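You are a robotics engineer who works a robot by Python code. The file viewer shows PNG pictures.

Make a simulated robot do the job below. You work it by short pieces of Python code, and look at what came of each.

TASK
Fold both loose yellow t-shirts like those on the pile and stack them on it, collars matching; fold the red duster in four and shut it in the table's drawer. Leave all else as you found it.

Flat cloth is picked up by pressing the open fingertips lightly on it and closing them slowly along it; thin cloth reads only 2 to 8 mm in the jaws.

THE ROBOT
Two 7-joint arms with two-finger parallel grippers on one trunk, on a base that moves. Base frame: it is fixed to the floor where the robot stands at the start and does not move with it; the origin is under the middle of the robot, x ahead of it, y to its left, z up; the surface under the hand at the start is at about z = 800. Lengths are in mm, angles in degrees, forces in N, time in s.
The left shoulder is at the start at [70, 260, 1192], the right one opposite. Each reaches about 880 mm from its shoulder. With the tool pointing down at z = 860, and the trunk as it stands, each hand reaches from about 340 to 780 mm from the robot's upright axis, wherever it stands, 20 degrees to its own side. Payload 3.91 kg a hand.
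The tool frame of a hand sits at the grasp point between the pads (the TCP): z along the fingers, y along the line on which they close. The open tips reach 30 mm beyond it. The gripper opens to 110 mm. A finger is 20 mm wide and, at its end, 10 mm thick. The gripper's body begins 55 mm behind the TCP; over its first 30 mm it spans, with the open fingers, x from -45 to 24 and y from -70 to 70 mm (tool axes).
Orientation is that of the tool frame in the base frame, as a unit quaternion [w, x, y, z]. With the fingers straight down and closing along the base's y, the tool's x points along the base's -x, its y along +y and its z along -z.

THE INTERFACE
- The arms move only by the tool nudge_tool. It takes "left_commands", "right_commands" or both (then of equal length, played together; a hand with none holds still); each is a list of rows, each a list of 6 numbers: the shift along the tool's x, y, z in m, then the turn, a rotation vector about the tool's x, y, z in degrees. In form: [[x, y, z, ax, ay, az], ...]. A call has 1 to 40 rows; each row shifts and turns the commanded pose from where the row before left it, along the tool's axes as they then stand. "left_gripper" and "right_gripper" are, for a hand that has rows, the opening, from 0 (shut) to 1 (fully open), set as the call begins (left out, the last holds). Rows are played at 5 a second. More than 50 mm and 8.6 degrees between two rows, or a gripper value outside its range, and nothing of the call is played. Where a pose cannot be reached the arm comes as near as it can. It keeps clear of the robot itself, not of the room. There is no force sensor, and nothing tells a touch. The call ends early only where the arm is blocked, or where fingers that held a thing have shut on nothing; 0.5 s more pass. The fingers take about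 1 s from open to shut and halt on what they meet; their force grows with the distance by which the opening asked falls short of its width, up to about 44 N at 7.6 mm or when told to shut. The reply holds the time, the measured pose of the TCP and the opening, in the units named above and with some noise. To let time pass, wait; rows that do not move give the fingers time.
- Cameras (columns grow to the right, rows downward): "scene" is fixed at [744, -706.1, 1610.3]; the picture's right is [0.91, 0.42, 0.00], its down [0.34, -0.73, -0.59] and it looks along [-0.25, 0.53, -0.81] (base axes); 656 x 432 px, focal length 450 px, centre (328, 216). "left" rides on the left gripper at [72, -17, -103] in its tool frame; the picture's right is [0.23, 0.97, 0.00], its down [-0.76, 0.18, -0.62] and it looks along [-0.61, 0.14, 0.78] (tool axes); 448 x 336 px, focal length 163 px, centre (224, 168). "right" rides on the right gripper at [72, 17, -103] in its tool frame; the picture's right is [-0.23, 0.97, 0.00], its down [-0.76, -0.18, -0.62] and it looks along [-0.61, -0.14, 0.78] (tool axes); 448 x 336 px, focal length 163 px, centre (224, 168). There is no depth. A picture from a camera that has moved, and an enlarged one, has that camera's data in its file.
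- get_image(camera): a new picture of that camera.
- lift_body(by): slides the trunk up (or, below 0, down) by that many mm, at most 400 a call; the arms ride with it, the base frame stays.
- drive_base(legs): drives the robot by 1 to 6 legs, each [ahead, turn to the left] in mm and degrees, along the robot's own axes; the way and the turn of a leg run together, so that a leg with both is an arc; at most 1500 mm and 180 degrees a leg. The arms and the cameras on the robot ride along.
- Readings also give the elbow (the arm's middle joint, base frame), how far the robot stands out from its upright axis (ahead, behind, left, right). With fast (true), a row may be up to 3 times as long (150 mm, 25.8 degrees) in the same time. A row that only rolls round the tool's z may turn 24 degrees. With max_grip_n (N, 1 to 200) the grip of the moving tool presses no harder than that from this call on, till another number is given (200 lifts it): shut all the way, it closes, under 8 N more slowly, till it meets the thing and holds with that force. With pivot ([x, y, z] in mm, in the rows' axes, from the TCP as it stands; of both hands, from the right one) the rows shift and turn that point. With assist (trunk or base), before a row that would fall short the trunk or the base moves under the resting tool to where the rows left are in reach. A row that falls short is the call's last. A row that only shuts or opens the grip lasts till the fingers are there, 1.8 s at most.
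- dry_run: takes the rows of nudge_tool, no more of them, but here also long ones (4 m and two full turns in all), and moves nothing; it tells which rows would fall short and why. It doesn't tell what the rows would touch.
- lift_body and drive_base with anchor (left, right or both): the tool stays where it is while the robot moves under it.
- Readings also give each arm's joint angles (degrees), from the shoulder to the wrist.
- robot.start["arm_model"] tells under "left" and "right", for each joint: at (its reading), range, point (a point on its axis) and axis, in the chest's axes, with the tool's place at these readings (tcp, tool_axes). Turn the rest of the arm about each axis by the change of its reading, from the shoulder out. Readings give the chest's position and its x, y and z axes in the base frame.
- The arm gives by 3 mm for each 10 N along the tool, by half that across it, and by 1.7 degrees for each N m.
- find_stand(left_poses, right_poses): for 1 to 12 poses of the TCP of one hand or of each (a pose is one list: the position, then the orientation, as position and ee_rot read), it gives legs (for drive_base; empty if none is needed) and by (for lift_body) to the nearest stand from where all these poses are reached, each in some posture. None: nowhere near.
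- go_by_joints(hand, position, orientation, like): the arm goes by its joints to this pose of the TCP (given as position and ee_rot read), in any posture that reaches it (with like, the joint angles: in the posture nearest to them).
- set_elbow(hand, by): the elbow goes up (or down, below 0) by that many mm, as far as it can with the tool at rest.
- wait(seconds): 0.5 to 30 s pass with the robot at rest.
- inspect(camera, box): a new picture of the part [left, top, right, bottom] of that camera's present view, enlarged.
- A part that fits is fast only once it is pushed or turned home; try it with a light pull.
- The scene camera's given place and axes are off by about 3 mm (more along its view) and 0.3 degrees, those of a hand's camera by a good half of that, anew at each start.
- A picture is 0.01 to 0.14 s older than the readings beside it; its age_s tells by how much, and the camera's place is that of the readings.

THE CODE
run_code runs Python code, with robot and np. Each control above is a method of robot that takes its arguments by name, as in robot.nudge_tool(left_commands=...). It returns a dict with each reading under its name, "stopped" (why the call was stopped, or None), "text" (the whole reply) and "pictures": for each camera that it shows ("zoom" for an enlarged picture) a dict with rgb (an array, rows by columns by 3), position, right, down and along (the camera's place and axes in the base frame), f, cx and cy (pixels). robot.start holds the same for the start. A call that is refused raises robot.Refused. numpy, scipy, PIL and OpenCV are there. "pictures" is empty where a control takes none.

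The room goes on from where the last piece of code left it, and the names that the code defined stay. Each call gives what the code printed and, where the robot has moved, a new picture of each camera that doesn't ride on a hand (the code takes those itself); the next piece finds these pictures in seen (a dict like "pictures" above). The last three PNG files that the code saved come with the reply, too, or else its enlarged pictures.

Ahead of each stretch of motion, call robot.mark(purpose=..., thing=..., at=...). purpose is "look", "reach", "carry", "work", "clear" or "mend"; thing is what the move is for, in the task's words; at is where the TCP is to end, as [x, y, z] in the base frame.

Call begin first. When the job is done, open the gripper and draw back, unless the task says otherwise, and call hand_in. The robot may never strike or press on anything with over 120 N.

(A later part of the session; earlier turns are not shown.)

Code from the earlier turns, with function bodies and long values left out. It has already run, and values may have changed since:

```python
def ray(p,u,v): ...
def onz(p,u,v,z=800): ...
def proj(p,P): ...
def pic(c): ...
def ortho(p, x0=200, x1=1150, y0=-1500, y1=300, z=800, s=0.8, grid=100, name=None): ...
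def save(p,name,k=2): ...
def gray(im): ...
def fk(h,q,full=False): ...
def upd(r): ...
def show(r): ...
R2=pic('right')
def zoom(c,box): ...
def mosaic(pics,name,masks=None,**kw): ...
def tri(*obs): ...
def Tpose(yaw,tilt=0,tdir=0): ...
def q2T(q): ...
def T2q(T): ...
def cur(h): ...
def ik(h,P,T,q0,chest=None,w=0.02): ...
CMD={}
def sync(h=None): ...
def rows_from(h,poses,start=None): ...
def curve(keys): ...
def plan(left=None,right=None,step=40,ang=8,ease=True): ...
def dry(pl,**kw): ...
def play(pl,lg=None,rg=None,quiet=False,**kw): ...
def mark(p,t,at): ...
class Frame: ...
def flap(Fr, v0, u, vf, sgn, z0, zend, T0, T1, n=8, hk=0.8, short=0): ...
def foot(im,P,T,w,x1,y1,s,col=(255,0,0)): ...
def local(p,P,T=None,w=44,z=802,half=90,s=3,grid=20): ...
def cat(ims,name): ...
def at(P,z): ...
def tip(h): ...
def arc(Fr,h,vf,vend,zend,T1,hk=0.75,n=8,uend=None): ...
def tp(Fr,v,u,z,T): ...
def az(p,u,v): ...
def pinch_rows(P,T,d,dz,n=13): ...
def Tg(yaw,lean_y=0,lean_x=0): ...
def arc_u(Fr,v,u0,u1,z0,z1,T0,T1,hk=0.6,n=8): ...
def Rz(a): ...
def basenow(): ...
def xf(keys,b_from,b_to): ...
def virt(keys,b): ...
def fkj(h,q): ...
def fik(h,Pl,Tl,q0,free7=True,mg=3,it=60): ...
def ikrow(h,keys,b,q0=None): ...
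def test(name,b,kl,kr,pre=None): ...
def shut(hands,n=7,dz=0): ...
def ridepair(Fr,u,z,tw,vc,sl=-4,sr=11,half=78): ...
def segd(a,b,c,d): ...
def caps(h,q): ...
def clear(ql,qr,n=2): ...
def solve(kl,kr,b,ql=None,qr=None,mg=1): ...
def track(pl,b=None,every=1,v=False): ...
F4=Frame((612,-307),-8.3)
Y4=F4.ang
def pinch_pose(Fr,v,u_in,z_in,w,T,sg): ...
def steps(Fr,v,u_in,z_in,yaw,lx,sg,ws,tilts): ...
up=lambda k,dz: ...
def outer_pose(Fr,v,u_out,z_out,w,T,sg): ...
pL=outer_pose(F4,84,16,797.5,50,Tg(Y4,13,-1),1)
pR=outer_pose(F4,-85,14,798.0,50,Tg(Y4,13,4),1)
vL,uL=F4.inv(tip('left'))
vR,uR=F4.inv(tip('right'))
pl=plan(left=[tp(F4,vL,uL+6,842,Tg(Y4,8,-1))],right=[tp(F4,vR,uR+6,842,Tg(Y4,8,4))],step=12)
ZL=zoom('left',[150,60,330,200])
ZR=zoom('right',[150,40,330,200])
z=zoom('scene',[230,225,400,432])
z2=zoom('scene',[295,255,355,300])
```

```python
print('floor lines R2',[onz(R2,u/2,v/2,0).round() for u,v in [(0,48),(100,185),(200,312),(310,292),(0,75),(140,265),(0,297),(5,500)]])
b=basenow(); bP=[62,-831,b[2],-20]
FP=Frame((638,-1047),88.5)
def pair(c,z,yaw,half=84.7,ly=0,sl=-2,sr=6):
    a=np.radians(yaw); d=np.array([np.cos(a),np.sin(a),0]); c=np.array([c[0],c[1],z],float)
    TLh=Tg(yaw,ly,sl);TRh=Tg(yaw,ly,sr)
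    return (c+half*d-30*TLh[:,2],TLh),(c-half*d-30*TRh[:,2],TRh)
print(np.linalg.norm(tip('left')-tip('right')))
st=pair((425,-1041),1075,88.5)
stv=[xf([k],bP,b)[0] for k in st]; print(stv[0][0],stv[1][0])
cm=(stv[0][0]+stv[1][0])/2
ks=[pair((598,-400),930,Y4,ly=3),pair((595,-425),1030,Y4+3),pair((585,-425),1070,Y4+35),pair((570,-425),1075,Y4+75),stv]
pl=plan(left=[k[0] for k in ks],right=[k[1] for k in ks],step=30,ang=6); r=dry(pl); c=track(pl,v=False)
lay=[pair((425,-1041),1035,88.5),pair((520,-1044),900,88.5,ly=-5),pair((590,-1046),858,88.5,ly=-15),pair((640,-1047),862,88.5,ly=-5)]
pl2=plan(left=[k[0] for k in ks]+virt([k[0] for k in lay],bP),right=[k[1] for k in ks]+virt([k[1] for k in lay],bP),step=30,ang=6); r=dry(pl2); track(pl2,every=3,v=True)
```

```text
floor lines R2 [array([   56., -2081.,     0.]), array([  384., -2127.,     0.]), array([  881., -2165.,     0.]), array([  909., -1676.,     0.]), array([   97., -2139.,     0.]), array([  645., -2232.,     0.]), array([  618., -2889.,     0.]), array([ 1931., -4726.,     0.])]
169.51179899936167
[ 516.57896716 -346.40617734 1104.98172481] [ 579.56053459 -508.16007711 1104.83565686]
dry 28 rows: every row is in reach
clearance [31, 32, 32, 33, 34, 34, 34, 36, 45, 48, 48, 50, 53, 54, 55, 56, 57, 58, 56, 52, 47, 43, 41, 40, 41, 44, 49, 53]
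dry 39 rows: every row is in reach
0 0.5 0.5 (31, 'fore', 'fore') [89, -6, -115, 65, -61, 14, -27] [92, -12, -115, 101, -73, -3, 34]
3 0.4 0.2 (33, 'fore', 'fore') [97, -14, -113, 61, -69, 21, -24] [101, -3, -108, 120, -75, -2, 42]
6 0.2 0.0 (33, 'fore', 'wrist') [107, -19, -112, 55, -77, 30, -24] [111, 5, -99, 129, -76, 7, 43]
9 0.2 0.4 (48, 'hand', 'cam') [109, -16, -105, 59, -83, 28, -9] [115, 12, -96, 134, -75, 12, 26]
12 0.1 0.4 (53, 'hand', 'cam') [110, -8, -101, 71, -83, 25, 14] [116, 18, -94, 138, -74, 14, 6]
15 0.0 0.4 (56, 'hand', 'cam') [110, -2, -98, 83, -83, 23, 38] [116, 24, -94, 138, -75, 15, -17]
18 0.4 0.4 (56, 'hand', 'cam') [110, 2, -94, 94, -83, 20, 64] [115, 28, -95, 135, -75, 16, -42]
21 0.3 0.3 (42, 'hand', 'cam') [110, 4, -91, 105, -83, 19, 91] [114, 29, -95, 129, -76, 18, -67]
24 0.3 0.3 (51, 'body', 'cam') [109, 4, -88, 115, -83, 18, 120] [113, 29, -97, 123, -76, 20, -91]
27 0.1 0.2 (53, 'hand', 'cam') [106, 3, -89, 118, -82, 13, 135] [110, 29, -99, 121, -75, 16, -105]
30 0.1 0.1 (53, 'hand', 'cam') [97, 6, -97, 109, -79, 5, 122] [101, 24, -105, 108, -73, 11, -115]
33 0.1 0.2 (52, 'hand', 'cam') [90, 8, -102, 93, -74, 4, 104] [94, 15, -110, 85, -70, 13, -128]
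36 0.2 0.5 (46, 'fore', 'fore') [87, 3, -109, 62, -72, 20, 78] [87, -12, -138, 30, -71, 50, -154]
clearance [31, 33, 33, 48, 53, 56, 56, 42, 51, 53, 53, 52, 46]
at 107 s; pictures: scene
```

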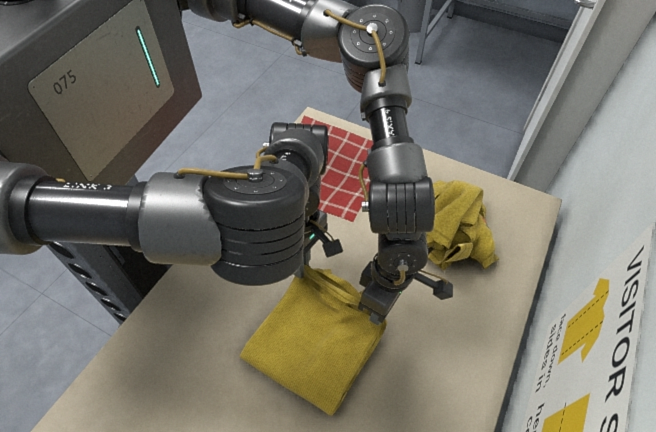

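```python
bP=[90,-825,b[2],-20]
st=pair((432,-1041),1075,88.5)
stv=[xf([k],bP,b)[0] for k in st]; print(stv[0][0],stv[1][0])
ks=[pair((598,-400),930,Y4,ly=3),pair((595,-425),1030,Y4+3),pair((585,-425),1070,Y4+35),pair((565,-430),1075,Y4+75),stv]
pl=plan(left=[k[0] for k in ks],right=[k[1] for k in ks],step=26,ang=6); r=dry(pl); c=track(pl)
if 'short' not in r['text'] and c>8:
    mark('carry','folded yellow t-shirt',st[0][0])
    play(pl)
    L=pic('left');R=pic('right');save(L,'b.png');save(R,'c.png')
    z=zoom('scene',[130,180,400,432]); save(z,'a.png',1.6)
```

```text
[ 499.53879957 -360.06753484 1104.98172481] [ 562.520367   -521.8214346  1104.83565686]
dry 29 rows: every row is in reach
clearance [30, 31, 32, 33, 34, 34, 34, 33, 36, 45, 48, 48, 50, 53, 54, 54, 55, 55, 56, 55, 52, 49, 47, 45, 45, 45, 47, 51, 53]
t 112.8 rows 29
  left [ 499.5 -360.2 1104.6] err [-0.  -0.1 -0.4] rot 0.1 w 6.2 q [119, 1, -97, 120, -68, 20, 140] el [522.0, -119.0, 1431.0]
  right [ 562.3 -522.5 1104.4] err [-0.2 -0.7 -0.4] rot 0.1 w 6.2 q [120, 30, -106, 126, -68, 22, -102] el [521.0, -781.0, 1413.0]
  chest [131.7, -373.8, 1248.7]
at 114 s; pictures: scene, b.png, c.png, a.png
```

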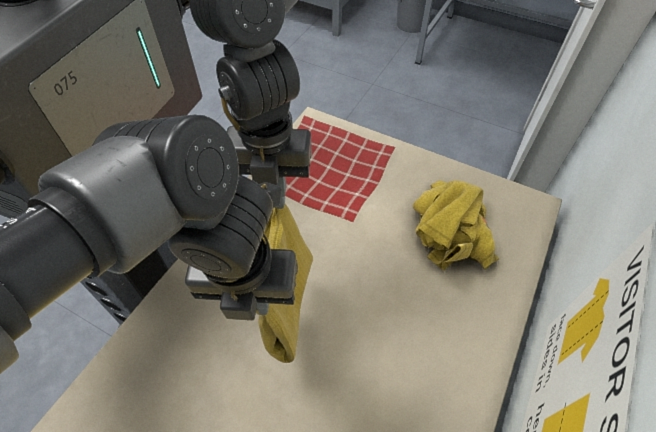

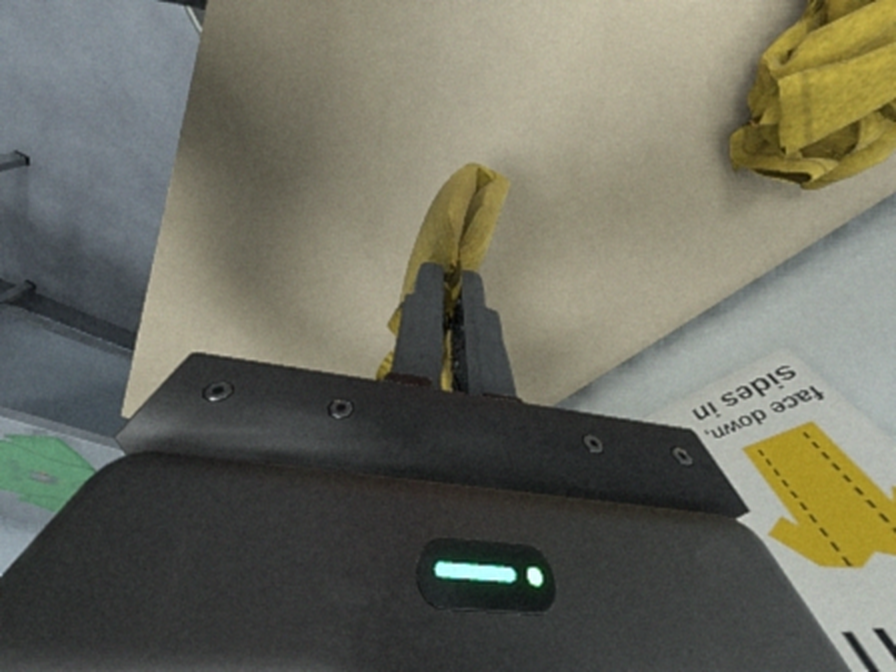

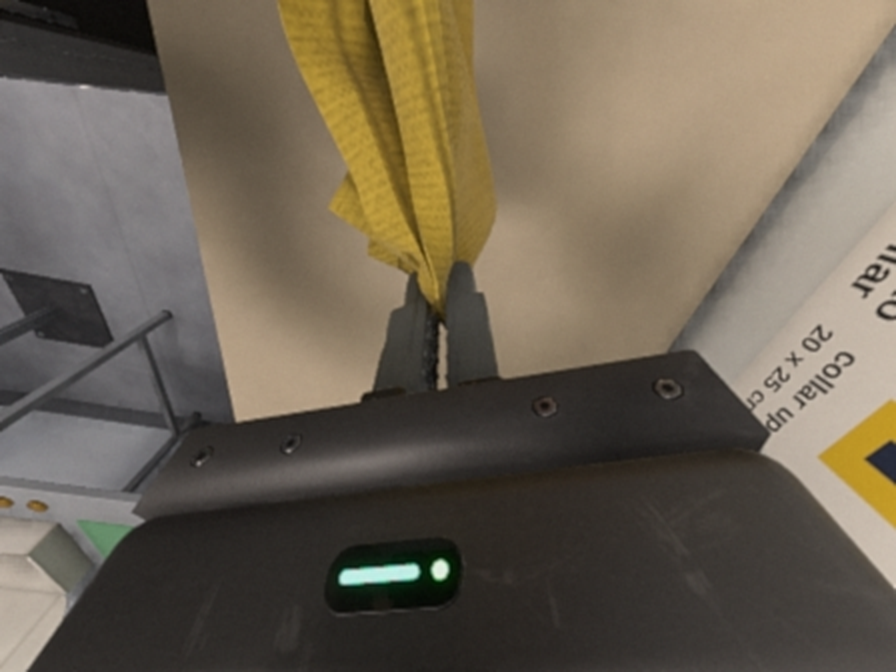

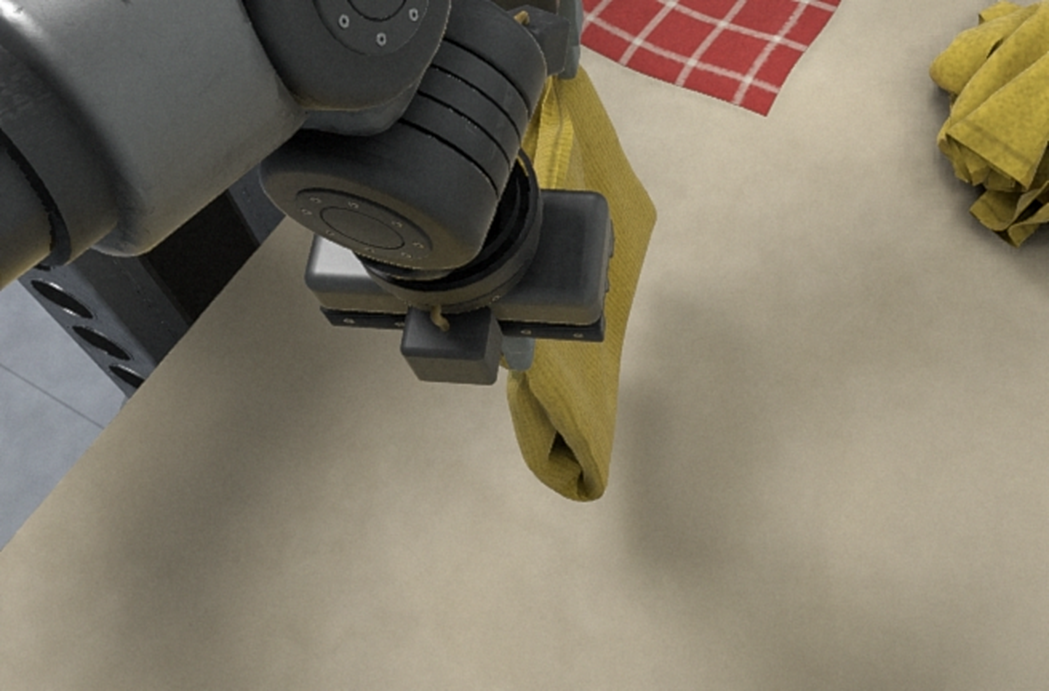

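```python
print('bottom left',tri((L,492/2,170/2),(z,655/1.6,215/1.6)))
print('rack',[onz(R,u/2,v/2,0).round() for u,v in [(168,315),(195,425),(100,345)]],[onz(L,u/2,v/2,0).round() for u,v in [(25,158),(30,290)]])
print('rack joint',tri((R,140/2,335/2),(L,0,163/2)))
mark('carry','folded yellow t-shirt',st[0][0])
r=robot.drive_base(legs=[[-70,-30],[0,-59.6],[468,0],[0,66.7]]); show(r); sync()
L=pic('left');R=pic('right');save(L,'b.png');save(R,'c.png')
mosaic([L,R],'a.png',x0=330,x1=700,y0=-1200,y1=-900,z=830,s=2.2,grid=50)
```

```text
bottom left (array([ 534.4, -333.9,  889.3]), array([5.6, 5.6]))
rack [array([ -588., -1318.,     0.]), array([ -666., -2032.,     0.]), array([ -962., -1538.,     0.])] [array([ -575., -1311.,     0.]), array([ -629., -1979.,     0.])]
rack joint (array([ -519.7, -1262.4,   178.4]), array([34.9, 34.9]))
t 123.8 stopped: None
  left [447.5, -952.6, 1104.6] [0.013, 0.711, 0.703, -0.012] w 5.7 q [119.3, 0.9, -97.0, 119.6, -67.9, 20.5, 139.8] el [558.0, -737.0, 1431.0]
  right [445.5, -1126.8, 1105.0] [-0.039, 0.709, 0.704, 0.037] w 5.7 q [120.1, 30.4, -106.1, 125.5, -68.3, 22.4, -102.1] el [311.0, -1352.0, 1413.0]
  base [105.0, -827.4, -18.9] chest [100.8, -828.3, 1248.7]
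at 125 s; pictures: scene, b.png, c.png, a.png
```

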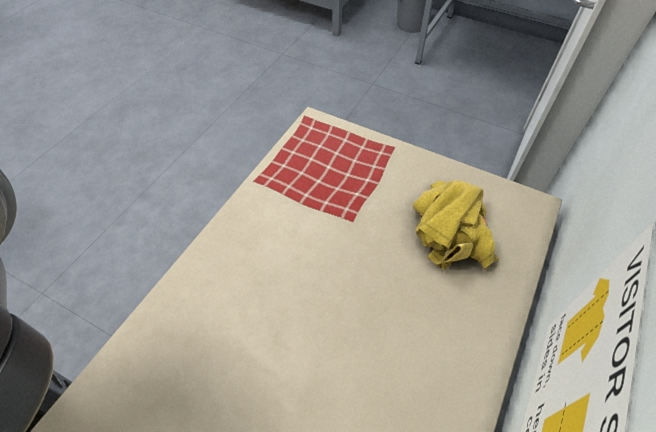

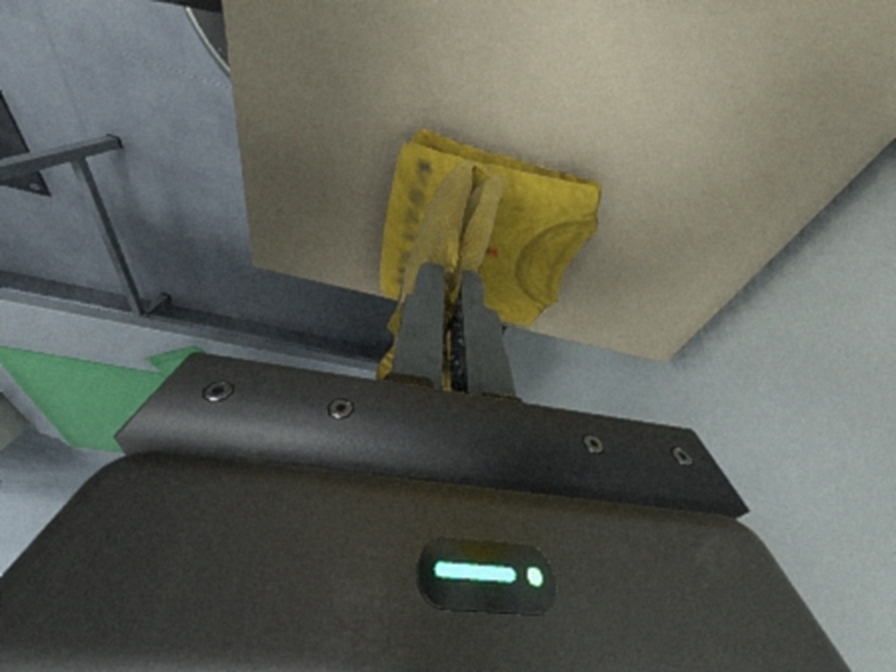

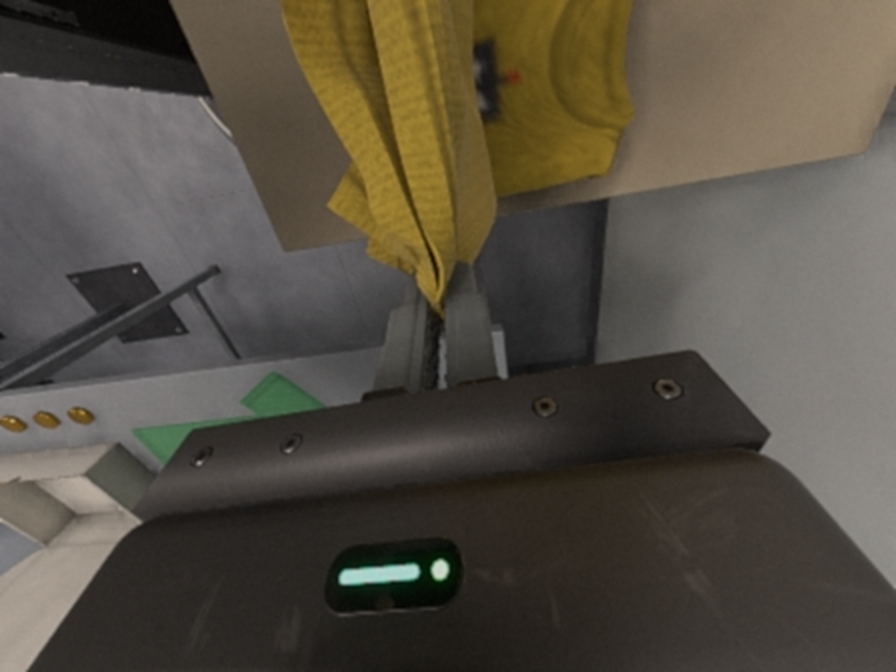

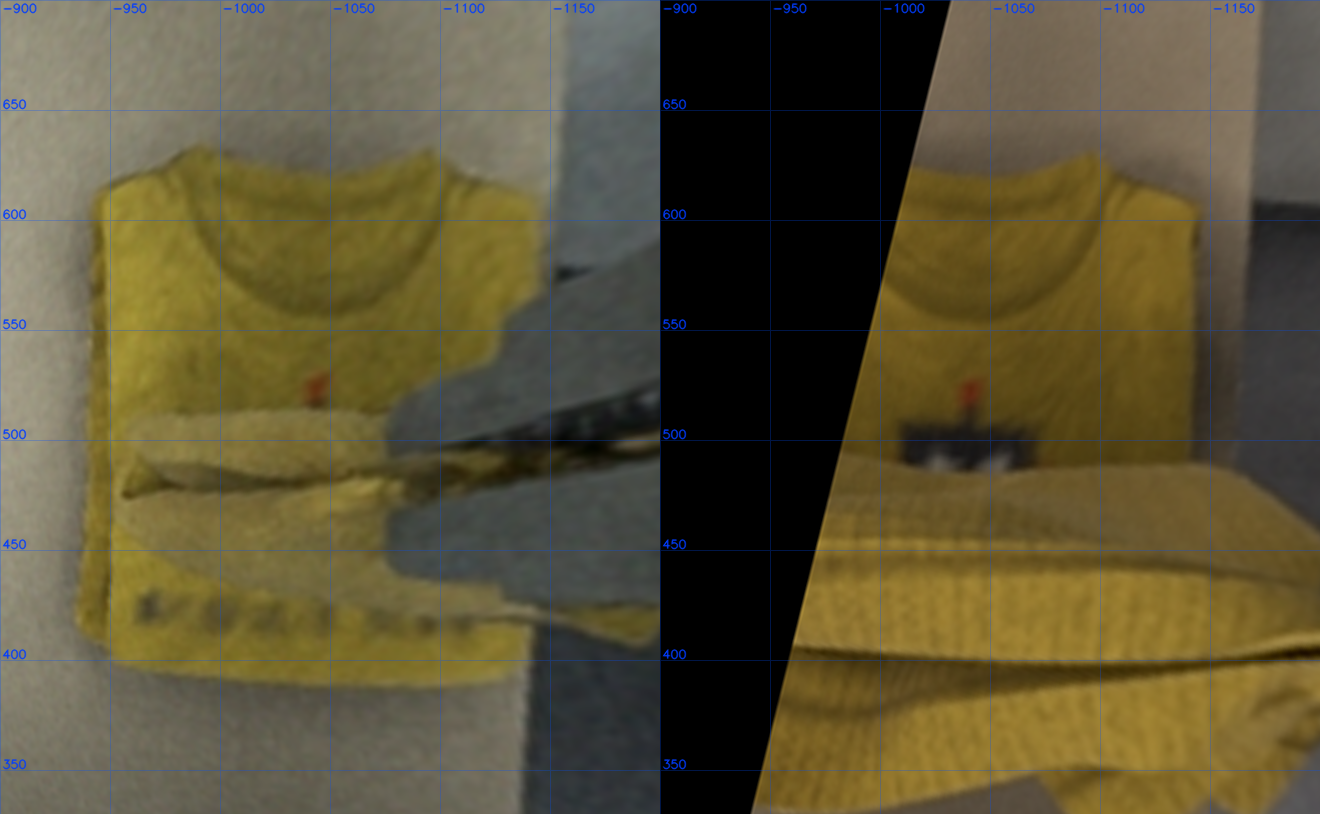

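```python
yc=-1043
lay=[pair((392,yc),1052,88.8,ly=-8),pair((390,yc),1028,88.8,ly=-10),pair((418,yc),1012,88.8,ly=-12),pair((455,yc),982,88.8,ly=-14),pair((500,yc),940,88.8,ly=-17)]
end=[pair((550,yc),888,88.8,ly=-22),pair((582,yc),858,88.8,ly=-25)]
pl=plan(left=[k[0] for k in lay+end],right=[k[1] for k in lay+end],step=16,ang=4); r=dry(pl); c=track(pl)
pl=plan(left=[k[0] for k in lay],right=[k[1] for k in lay],step=16,ang=4); r=dry(pl)
if 'short' not in r['text'] and c>8:
    mark('carry','folded yellow t-shirt, onto the pile',end[-1][0][0])
    play(pl)
    L=pic('left');R=pic('right');save(L,'b.png');save(R,'c.png')
    mosaic([L,R],'a.png',x0=330,x1=700,y0=-1200,y1=-900,z=838,s=2.2,grid=50)
```

```text
dry 23 rows: every row is in reach
clearance [54, 53, 53, 52, 52, 52, 52, 52, 52, 52, 52, 51, 51, 51, 51, 51, 51, 51, 51, 50, 50, 50, 45]
dry 16 rows: every row is in reach
t 128.3 rows 16
  left [ 510.6 -957.9  968.5] err [ 0.  -0.4 -0.2] rot 0.3 w 5.7 q [100, 5, -110, 100, -61, 22, 113] el [608.0, -723.0, 1305.0]
  right [  507.  -1131.5   968.5] err [ 0.1 -0.6 -0. ] rot 0.1 w 5.7 q [103, 16, -118, 94, -68, 28, -123] el [400.0, -1291.0, 1318.0]
  chest [100.8, -828.3, 1248.4]
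at 128 s; pictures: scene, b.png, c.png, a.png
```

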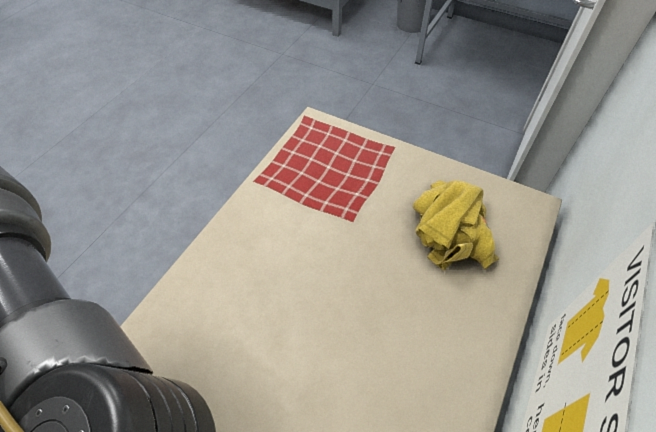

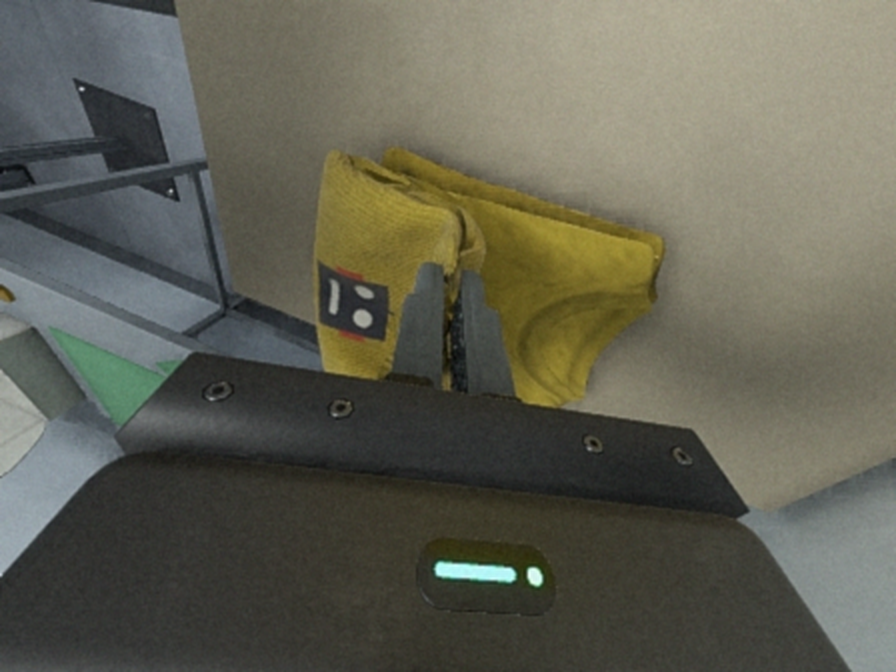

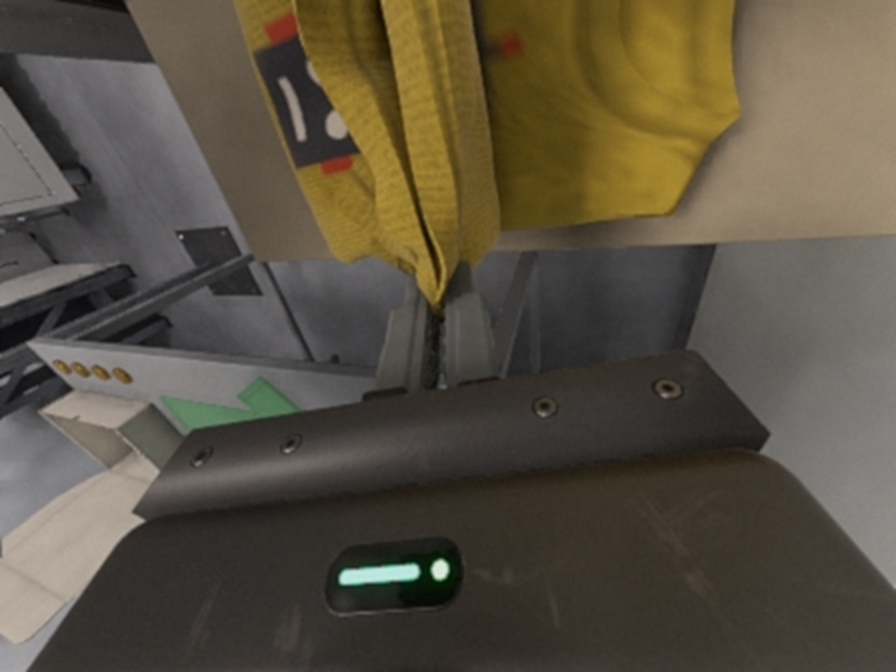

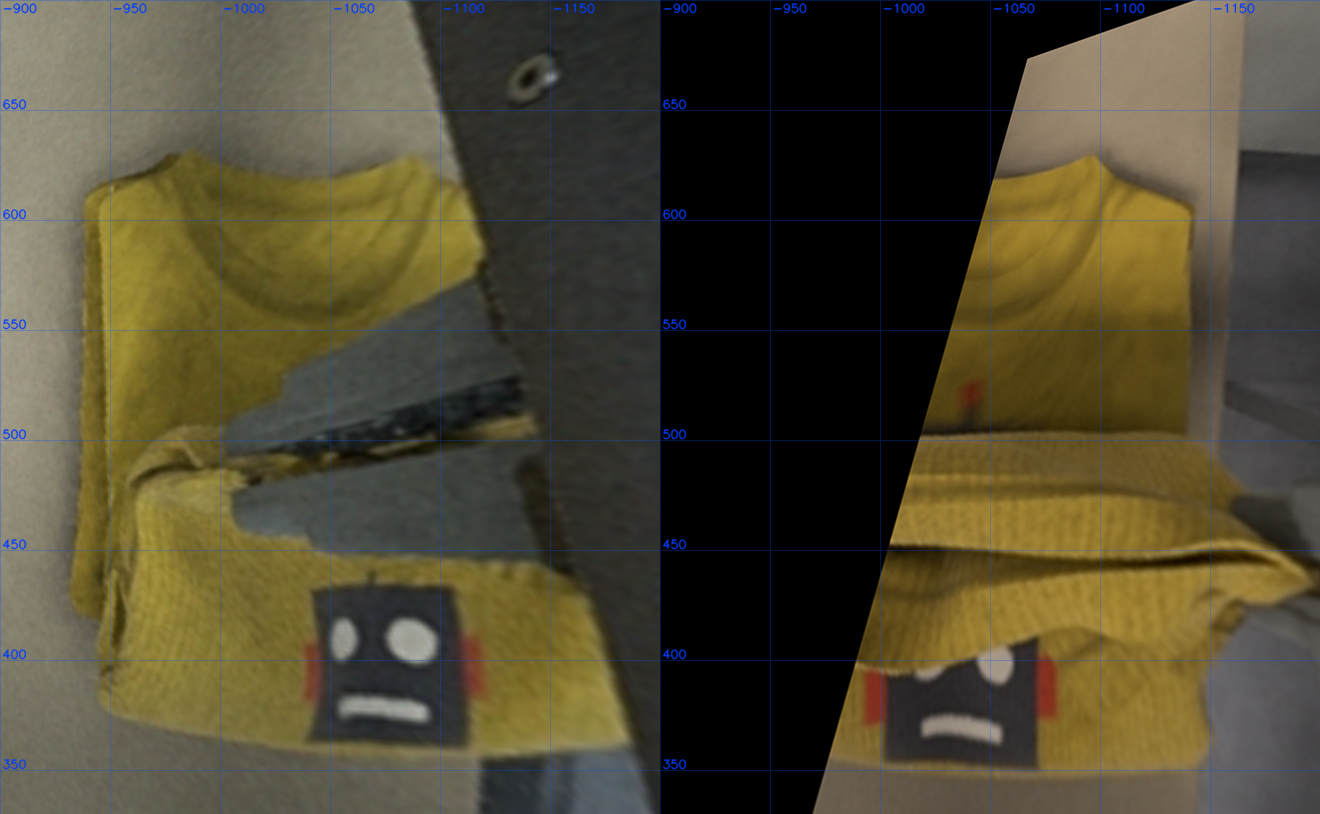

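```python
ZL=zoom('left',[145,60,265,150]); save(ZL,'a.png',2)
ZR=zoom('right',[110,0,270,140]); save(ZR,'b.png',2)
print(tri((L,318/2,263/2),(R,254/2,53/2)),tri((L,321/2,323/2),(R,296/2,168/2)))
```

```text
(array([  390.4, -1014.3,   878.4]), array([0.7, 0.7])) (array([  390.2, -1070.8,   881.1]), array([1.7, 1.7]))
at 128 s; pictures: a.png, b.png
```

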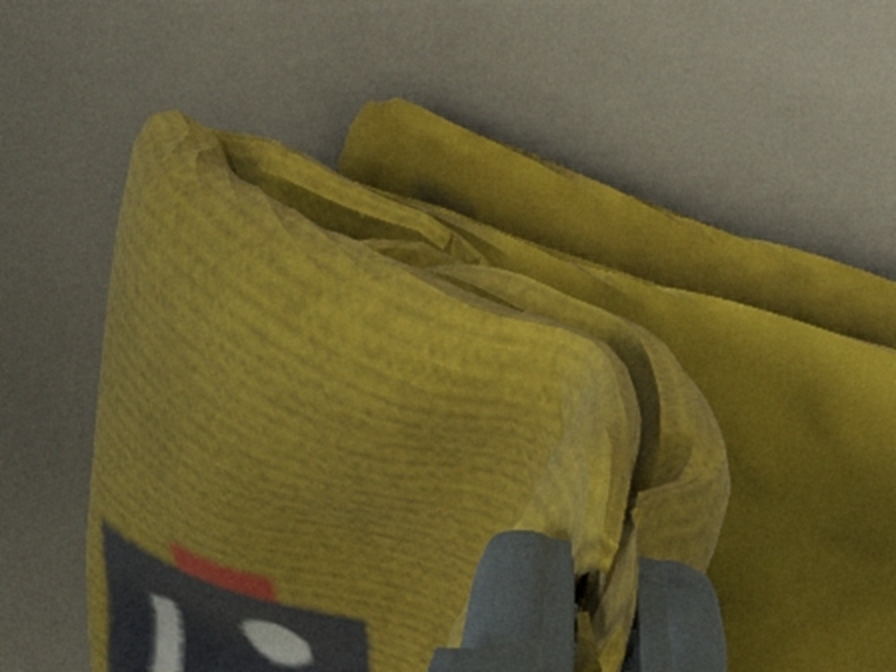

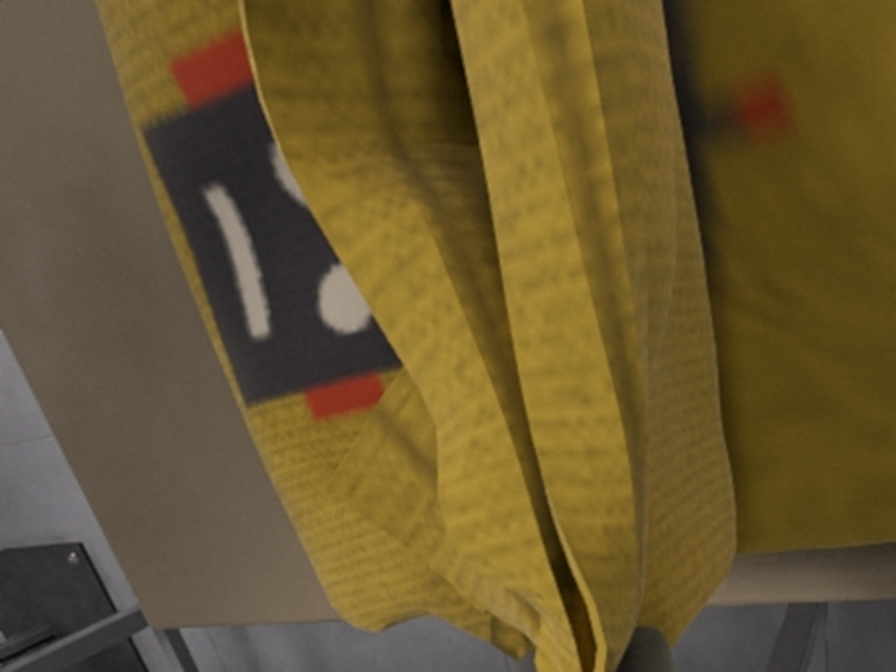

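```python
def ony(p,u,v,y):
    d=ray(p,u,v); o=np.array(p['position']); return o+d*(y-o[1])/d[1]
for u,v in [(165,112),(225,140),(340,175),(450,238),(480,260),(520,308),(590,335)]:
    print((u,v),[ony(ZL,u/2,v/2,y).round() for y in (-943,-948,-953)],onz(ZL,u/2,v/2,836).round())
```

```text
(165, 112) [array([ 386., -943.,  845.]), array([ 375., -948.,  827.]), array([ 363., -953.,  809.])] [ 380. -946.  836.]
(225, 140) [array([ 402., -943.,  851.]), array([ 392., -948.,  833.]), array([ 382., -953.,  816.])] [ 393. -947.  836.]
(340, 175) [array([ 425., -943.,  851.]), array([ 416., -948.,  834.]), array([ 408., -953.,  816.])] [ 417. -947.  836.]
(450, 238) [array([ 452., -943.,  867.]), array([ 446., -948.,  851.]), array([ 440., -953.,  834.])] [ 441. -953.  836.]
(480, 260) [array([ 460., -943.,  874.]), array([ 455., -948.,  858.]), array([ 449., -953.,  842.])] [ 447. -955.  836.]
(520, 308) [array([ 473., -943.,  890.]), array([ 468., -948.,  875.]), array([ 464., -953.,  860.])] [ 457. -961.  836.]
(590, 335) [array([ 484., -943.,  892.]), array([ 481., -948.,  877.]), array([ 478., -953.,  863.])] [ 471. -962.  836.]
at 128 s; pictures: none, as the robot has not moved
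```

```python
back=[pair((478,yc),1000,88.8,ly=-17),pair((430,yc),1062,88.8,ly=-17),pair((360,yc),1068,88.8,ly=-20),pair((335,yc),1020,88.8,ly=-22)]
pl=plan(left=[k[0] for k in back],right=[k[1] for k in back],step=22,ang=4); r=dry(pl); c=track(pl)
if 'short' not in r['text'] and c>8:
    mark('mend','folded yellow t-shirt, onto the pile',back[-1][0][0])
    play(pl)
    L=pic('left');R=pic('right');save(L,'b.png');save(R,'c.png')
    ZL=zoom('left',[180,60,330,170]); save(ZL,'a.png',2)
```

```text
dry 14 rows: every row is in reach
clearance [51, 51, 51, 51, 51, 51, 51, 51, 51, 51, 51, 51, 50, 50]
t 132.4 rows 14
  left [ 347.7 -957.6 1048.5] err [-0.3 -0.   0.7] rot 0.1 w 5.7 q [104, 0, -94, 122, -59, 21, 146] el [588.0, -758.0, 1337.0]
  right [  344.  -1131.4  1047.5] err [-0.4 -0.6 -0.2] rot 0.1 w 5.7 q [114, 31, -112, 133, -66, 31, -98] el [324.0, -1360.0, 1376.0]
  chest [100.6, -828.5, 1248.3]
at 133 s; pictures: scene, b.png, c.png, a.png
```

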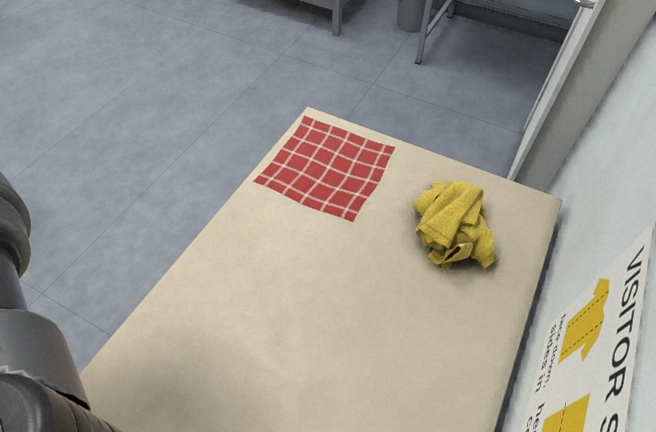

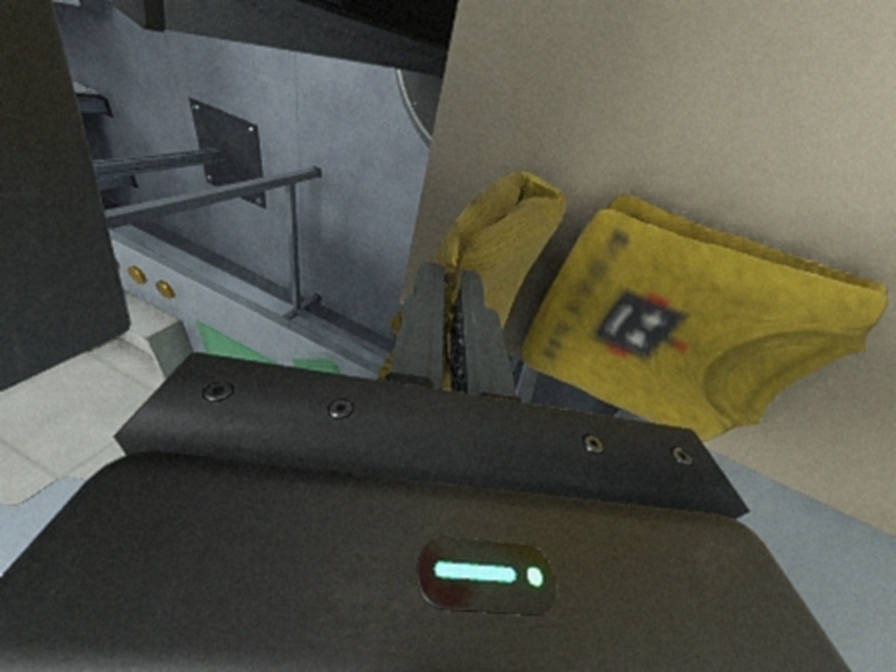

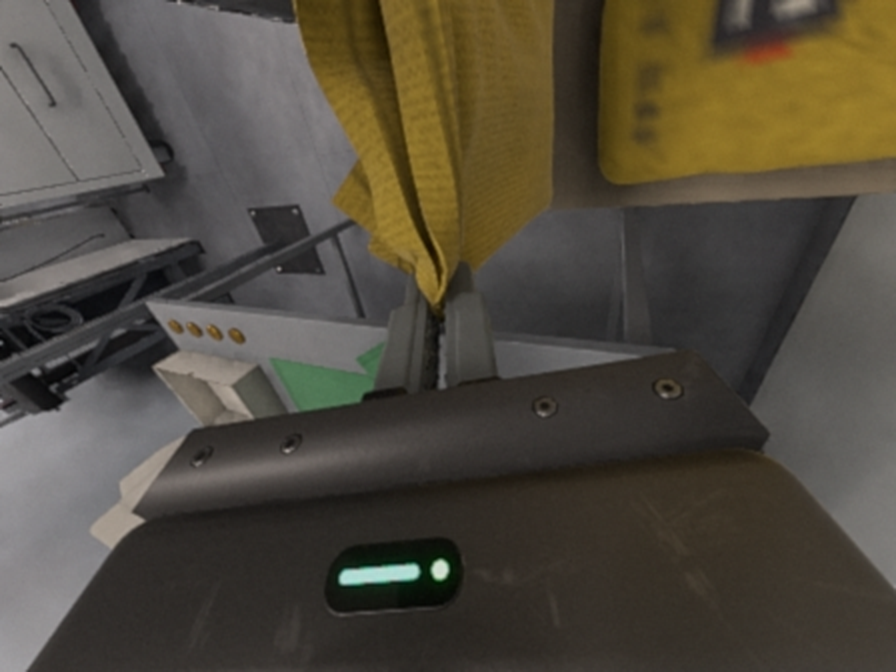

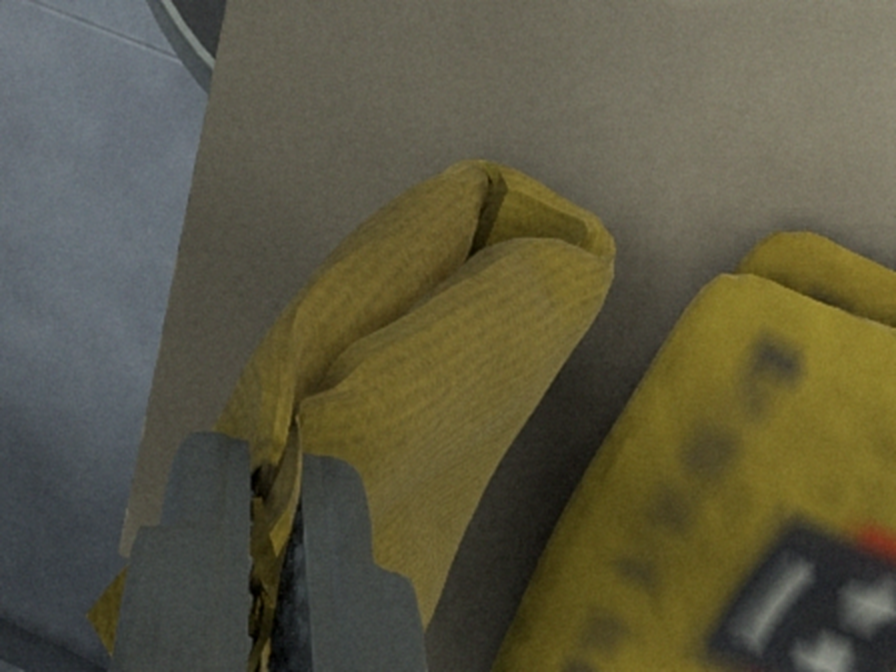

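```python
for u,v in [(470,162),(497,180),(600,235),(540,238)]:
    print((u,v),[onz(ZL,u/2,v/2,zz).round() for zz in (810,825,840)])
lay=[pair((370,yc),1012,88.8,ly=-20),pair((420,yc),1002,88.8,ly=-18),pair((475,yc),975,88.8,ly=-18),pair((525,yc),935,88.8,ly=-19)]
pl=plan(left=[k[0] for k in lay],right=[k[1] for k in lay],step=16,ang=4); r=dry(pl)
if 'short' not in r['text']:
    mark('carry','folded yellow t-shirt, onto the pile',end[-1][0][0])
    play(pl)
    L=pic('left');R=pic('right');save(L,'b.png');save(R,'c.png')
    ZL=zoom('left',[135,60,265,160]); save(ZL,'a.png',2)
```

```text
(470, 162) [array([ 319., -946.,  810.]), array([ 321., -943.,  825.]), array([ 324., -940.,  840.])]
(497, 180) [array([ 329., -948.,  810.]), array([ 331., -945.,  825.]), array([ 333., -942.,  840.])]
(600, 235) [array([ 365., -954.,  810.]), array([ 365., -951.,  825.]), array([ 366., -948.,  840.])]
(540, 238) [array([ 348., -960.,  810.]), array([ 349., -957.,  825.]), array([ 350., -953.,  840.])]
dry 15 rows: every row is in reach
t 136.1 rows 15
  left [ 536.  -957.3  963.8] err [-0.6  0.2  0.5] rot 0.2 w 5.7 q [100, 6, -112, 94, -60, 26, 107] el [610.0, -720.0, 1301.0]
  right [  532.7 -1131.4   963.9] err [-0.2 -0.5  0.7] rot 0.3 w 5.7 q [103, 11, -123, 85, -67, 34, -128] el [416.0, -1262.0, 1319.0]
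  chest [100.5, -828.4, 1249.0]
at 136 s; pictures: scene, b.png, c.png, a.png
```

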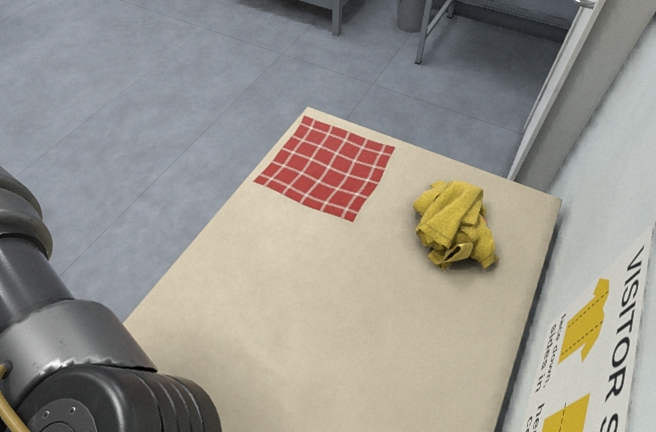

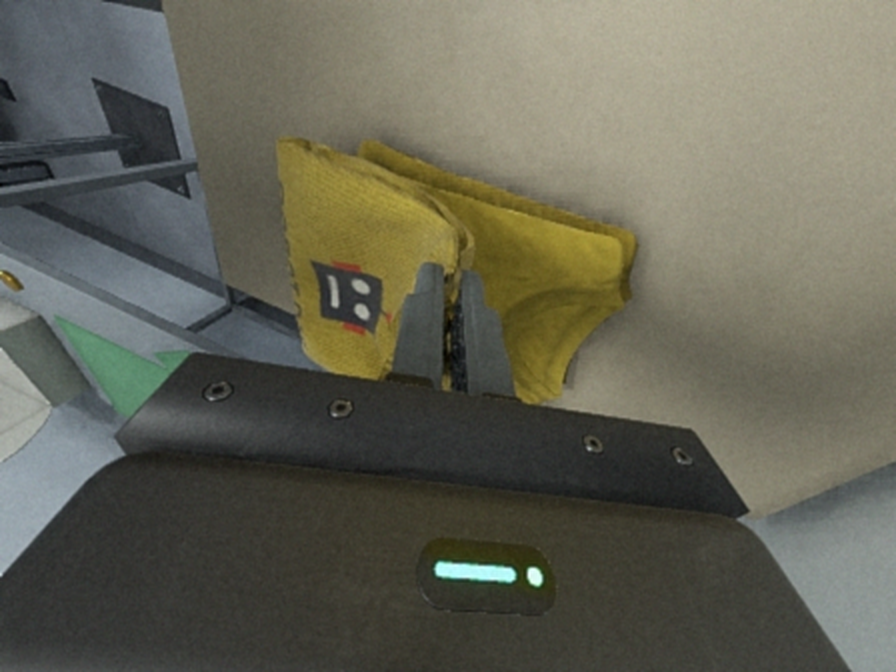

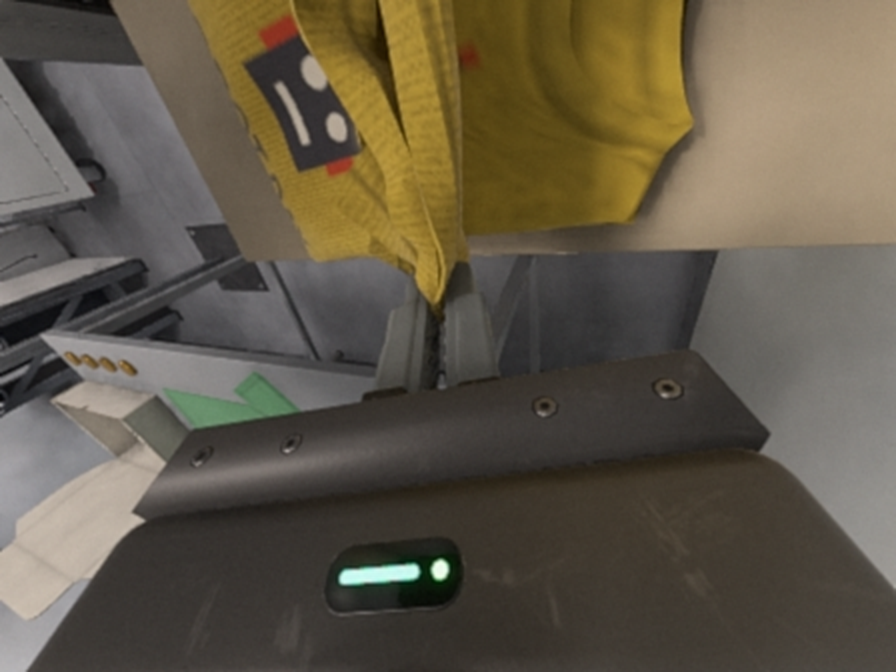

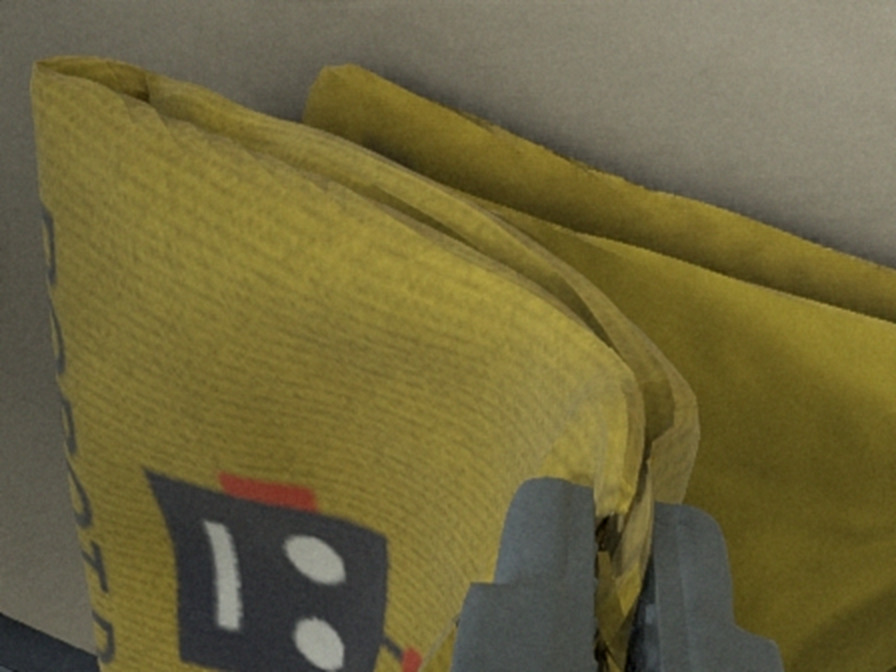

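```python
print('logo bottom',tri((L,309/2,260/2),(R,244/2,63/2)),tri((L,323/2,317/2),(R,298/2,171/2)))
print('nose mid',tri((L,289/2,265/2),(R,237/2,115/2)))
for u,v in [(35,62),(100,58),(150,85),(330,66)]:
    print((u,v),[onz(ZL,u/2,v/2,zz).round() for zz in (815,830,845,860)])
print([onz(R,315/2,261/2,zz).round() for zz in (830,845,860)])
mosaic([L,R],'a.png',x0=330,x1=700,y0=-1200,y1=-900,z=845,s=2.2,grid=50)
```

```text
logo bottom (array([  403.6, -1016.3,   876.1]), array([0.6, 0.6])) (array([  408. , -1073. ,   871.8]), array([2.2, 2.2]))
nose mid (array([  375.2, -1034.8,   868.4]), array([2.3, 2.3]))
(35, 62) [array([ 334., -956.,  815.]), array([ 348., -952.,  830.]), array([ 361., -947.,  845.]), array([ 374., -943.,  860.])]
(100, 58) [array([ 353., -951.,  815.]), array([ 365., -947.,  830.]), array([ 377., -943.,  845.]), array([ 390., -938.,  860.])]
(150, 85) [array([ 367., -953.,  815.]), array([ 378., -949.,  830.]), array([ 389., -945.,  845.]), array([ 401., -940.,  860.])]
(330, 66) [array([ 414., -938.,  815.]), array([ 422., -934.,  830.]), array([ 431., -931.,  845.]), array([ 439., -928.,  860.])]
[array([  342., -1149.,   830.]), array([  357., -1144.,   845.]), array([  373., -1139.,   860.])]
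at 136 s; pictures: a.png
```

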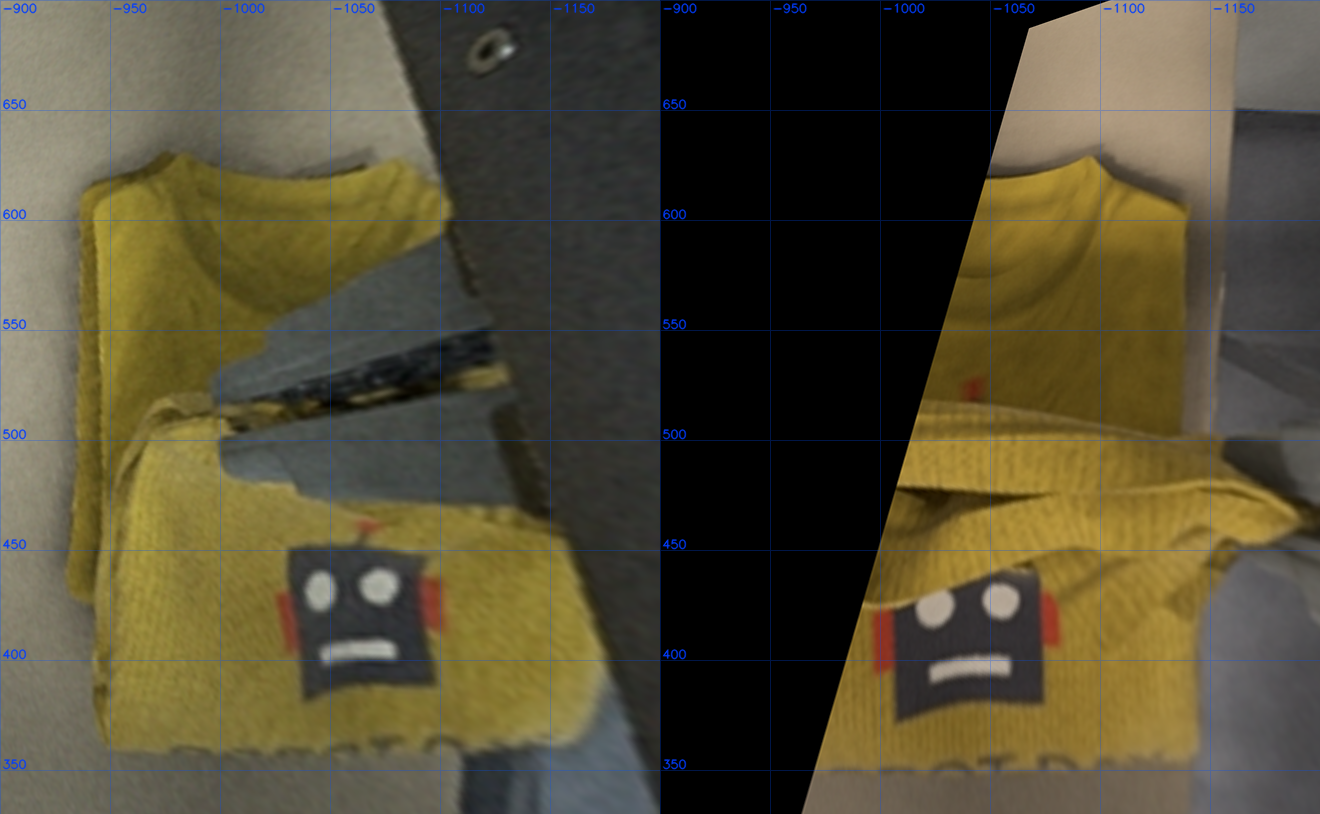

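```python
lay=[pair((557,yc-1),905,88.8,ly=-22),pair((578,yc-2),876,88.8,ly=-25),pair((585,yc-2),860,88.8,ly=-25)]
pl=plan(left=[k[0] for k in lay],right=[k[1] for k in lay],step=16,ang=4); r=dry(pl); track(pl)
if 'short' not in r['text']:
    mark('carry','folded yellow t-shirt, onto the pile',lay[-1][0][0])
    play(pl)
    L=pic('left');R=pic('right');save(L,'b.png');save(R,'c.png')
    ZL=zoom('left',[95,50,285,190]); save(ZL,'a.png',2)
```

```text
dry 8 rows: every row is in reach
clearance [51, 51, 51, 50, 50, 50, 46, 40]
t 139.0 rows 8
  left [ 598.8 -959.6  887.4] err [-0.7  0.   0.2] rot 0.2 w 5.7 q [91, 0, -123, 67, -59, 39, 88] el [601.0, -755.0, 1241.0]
  right [  594.9 -1132.7   888.2] err [-0.9  0.1  1.2] rot 0.4 w 5.9 q [90, -11, -147, 40, -70, 60, -151] el [458.0, -1136.0, 1220.0]
  chest [100.2, -828.2, 1248.5]
at 139 s; pictures: scene, b.png, c.png, a.png
```

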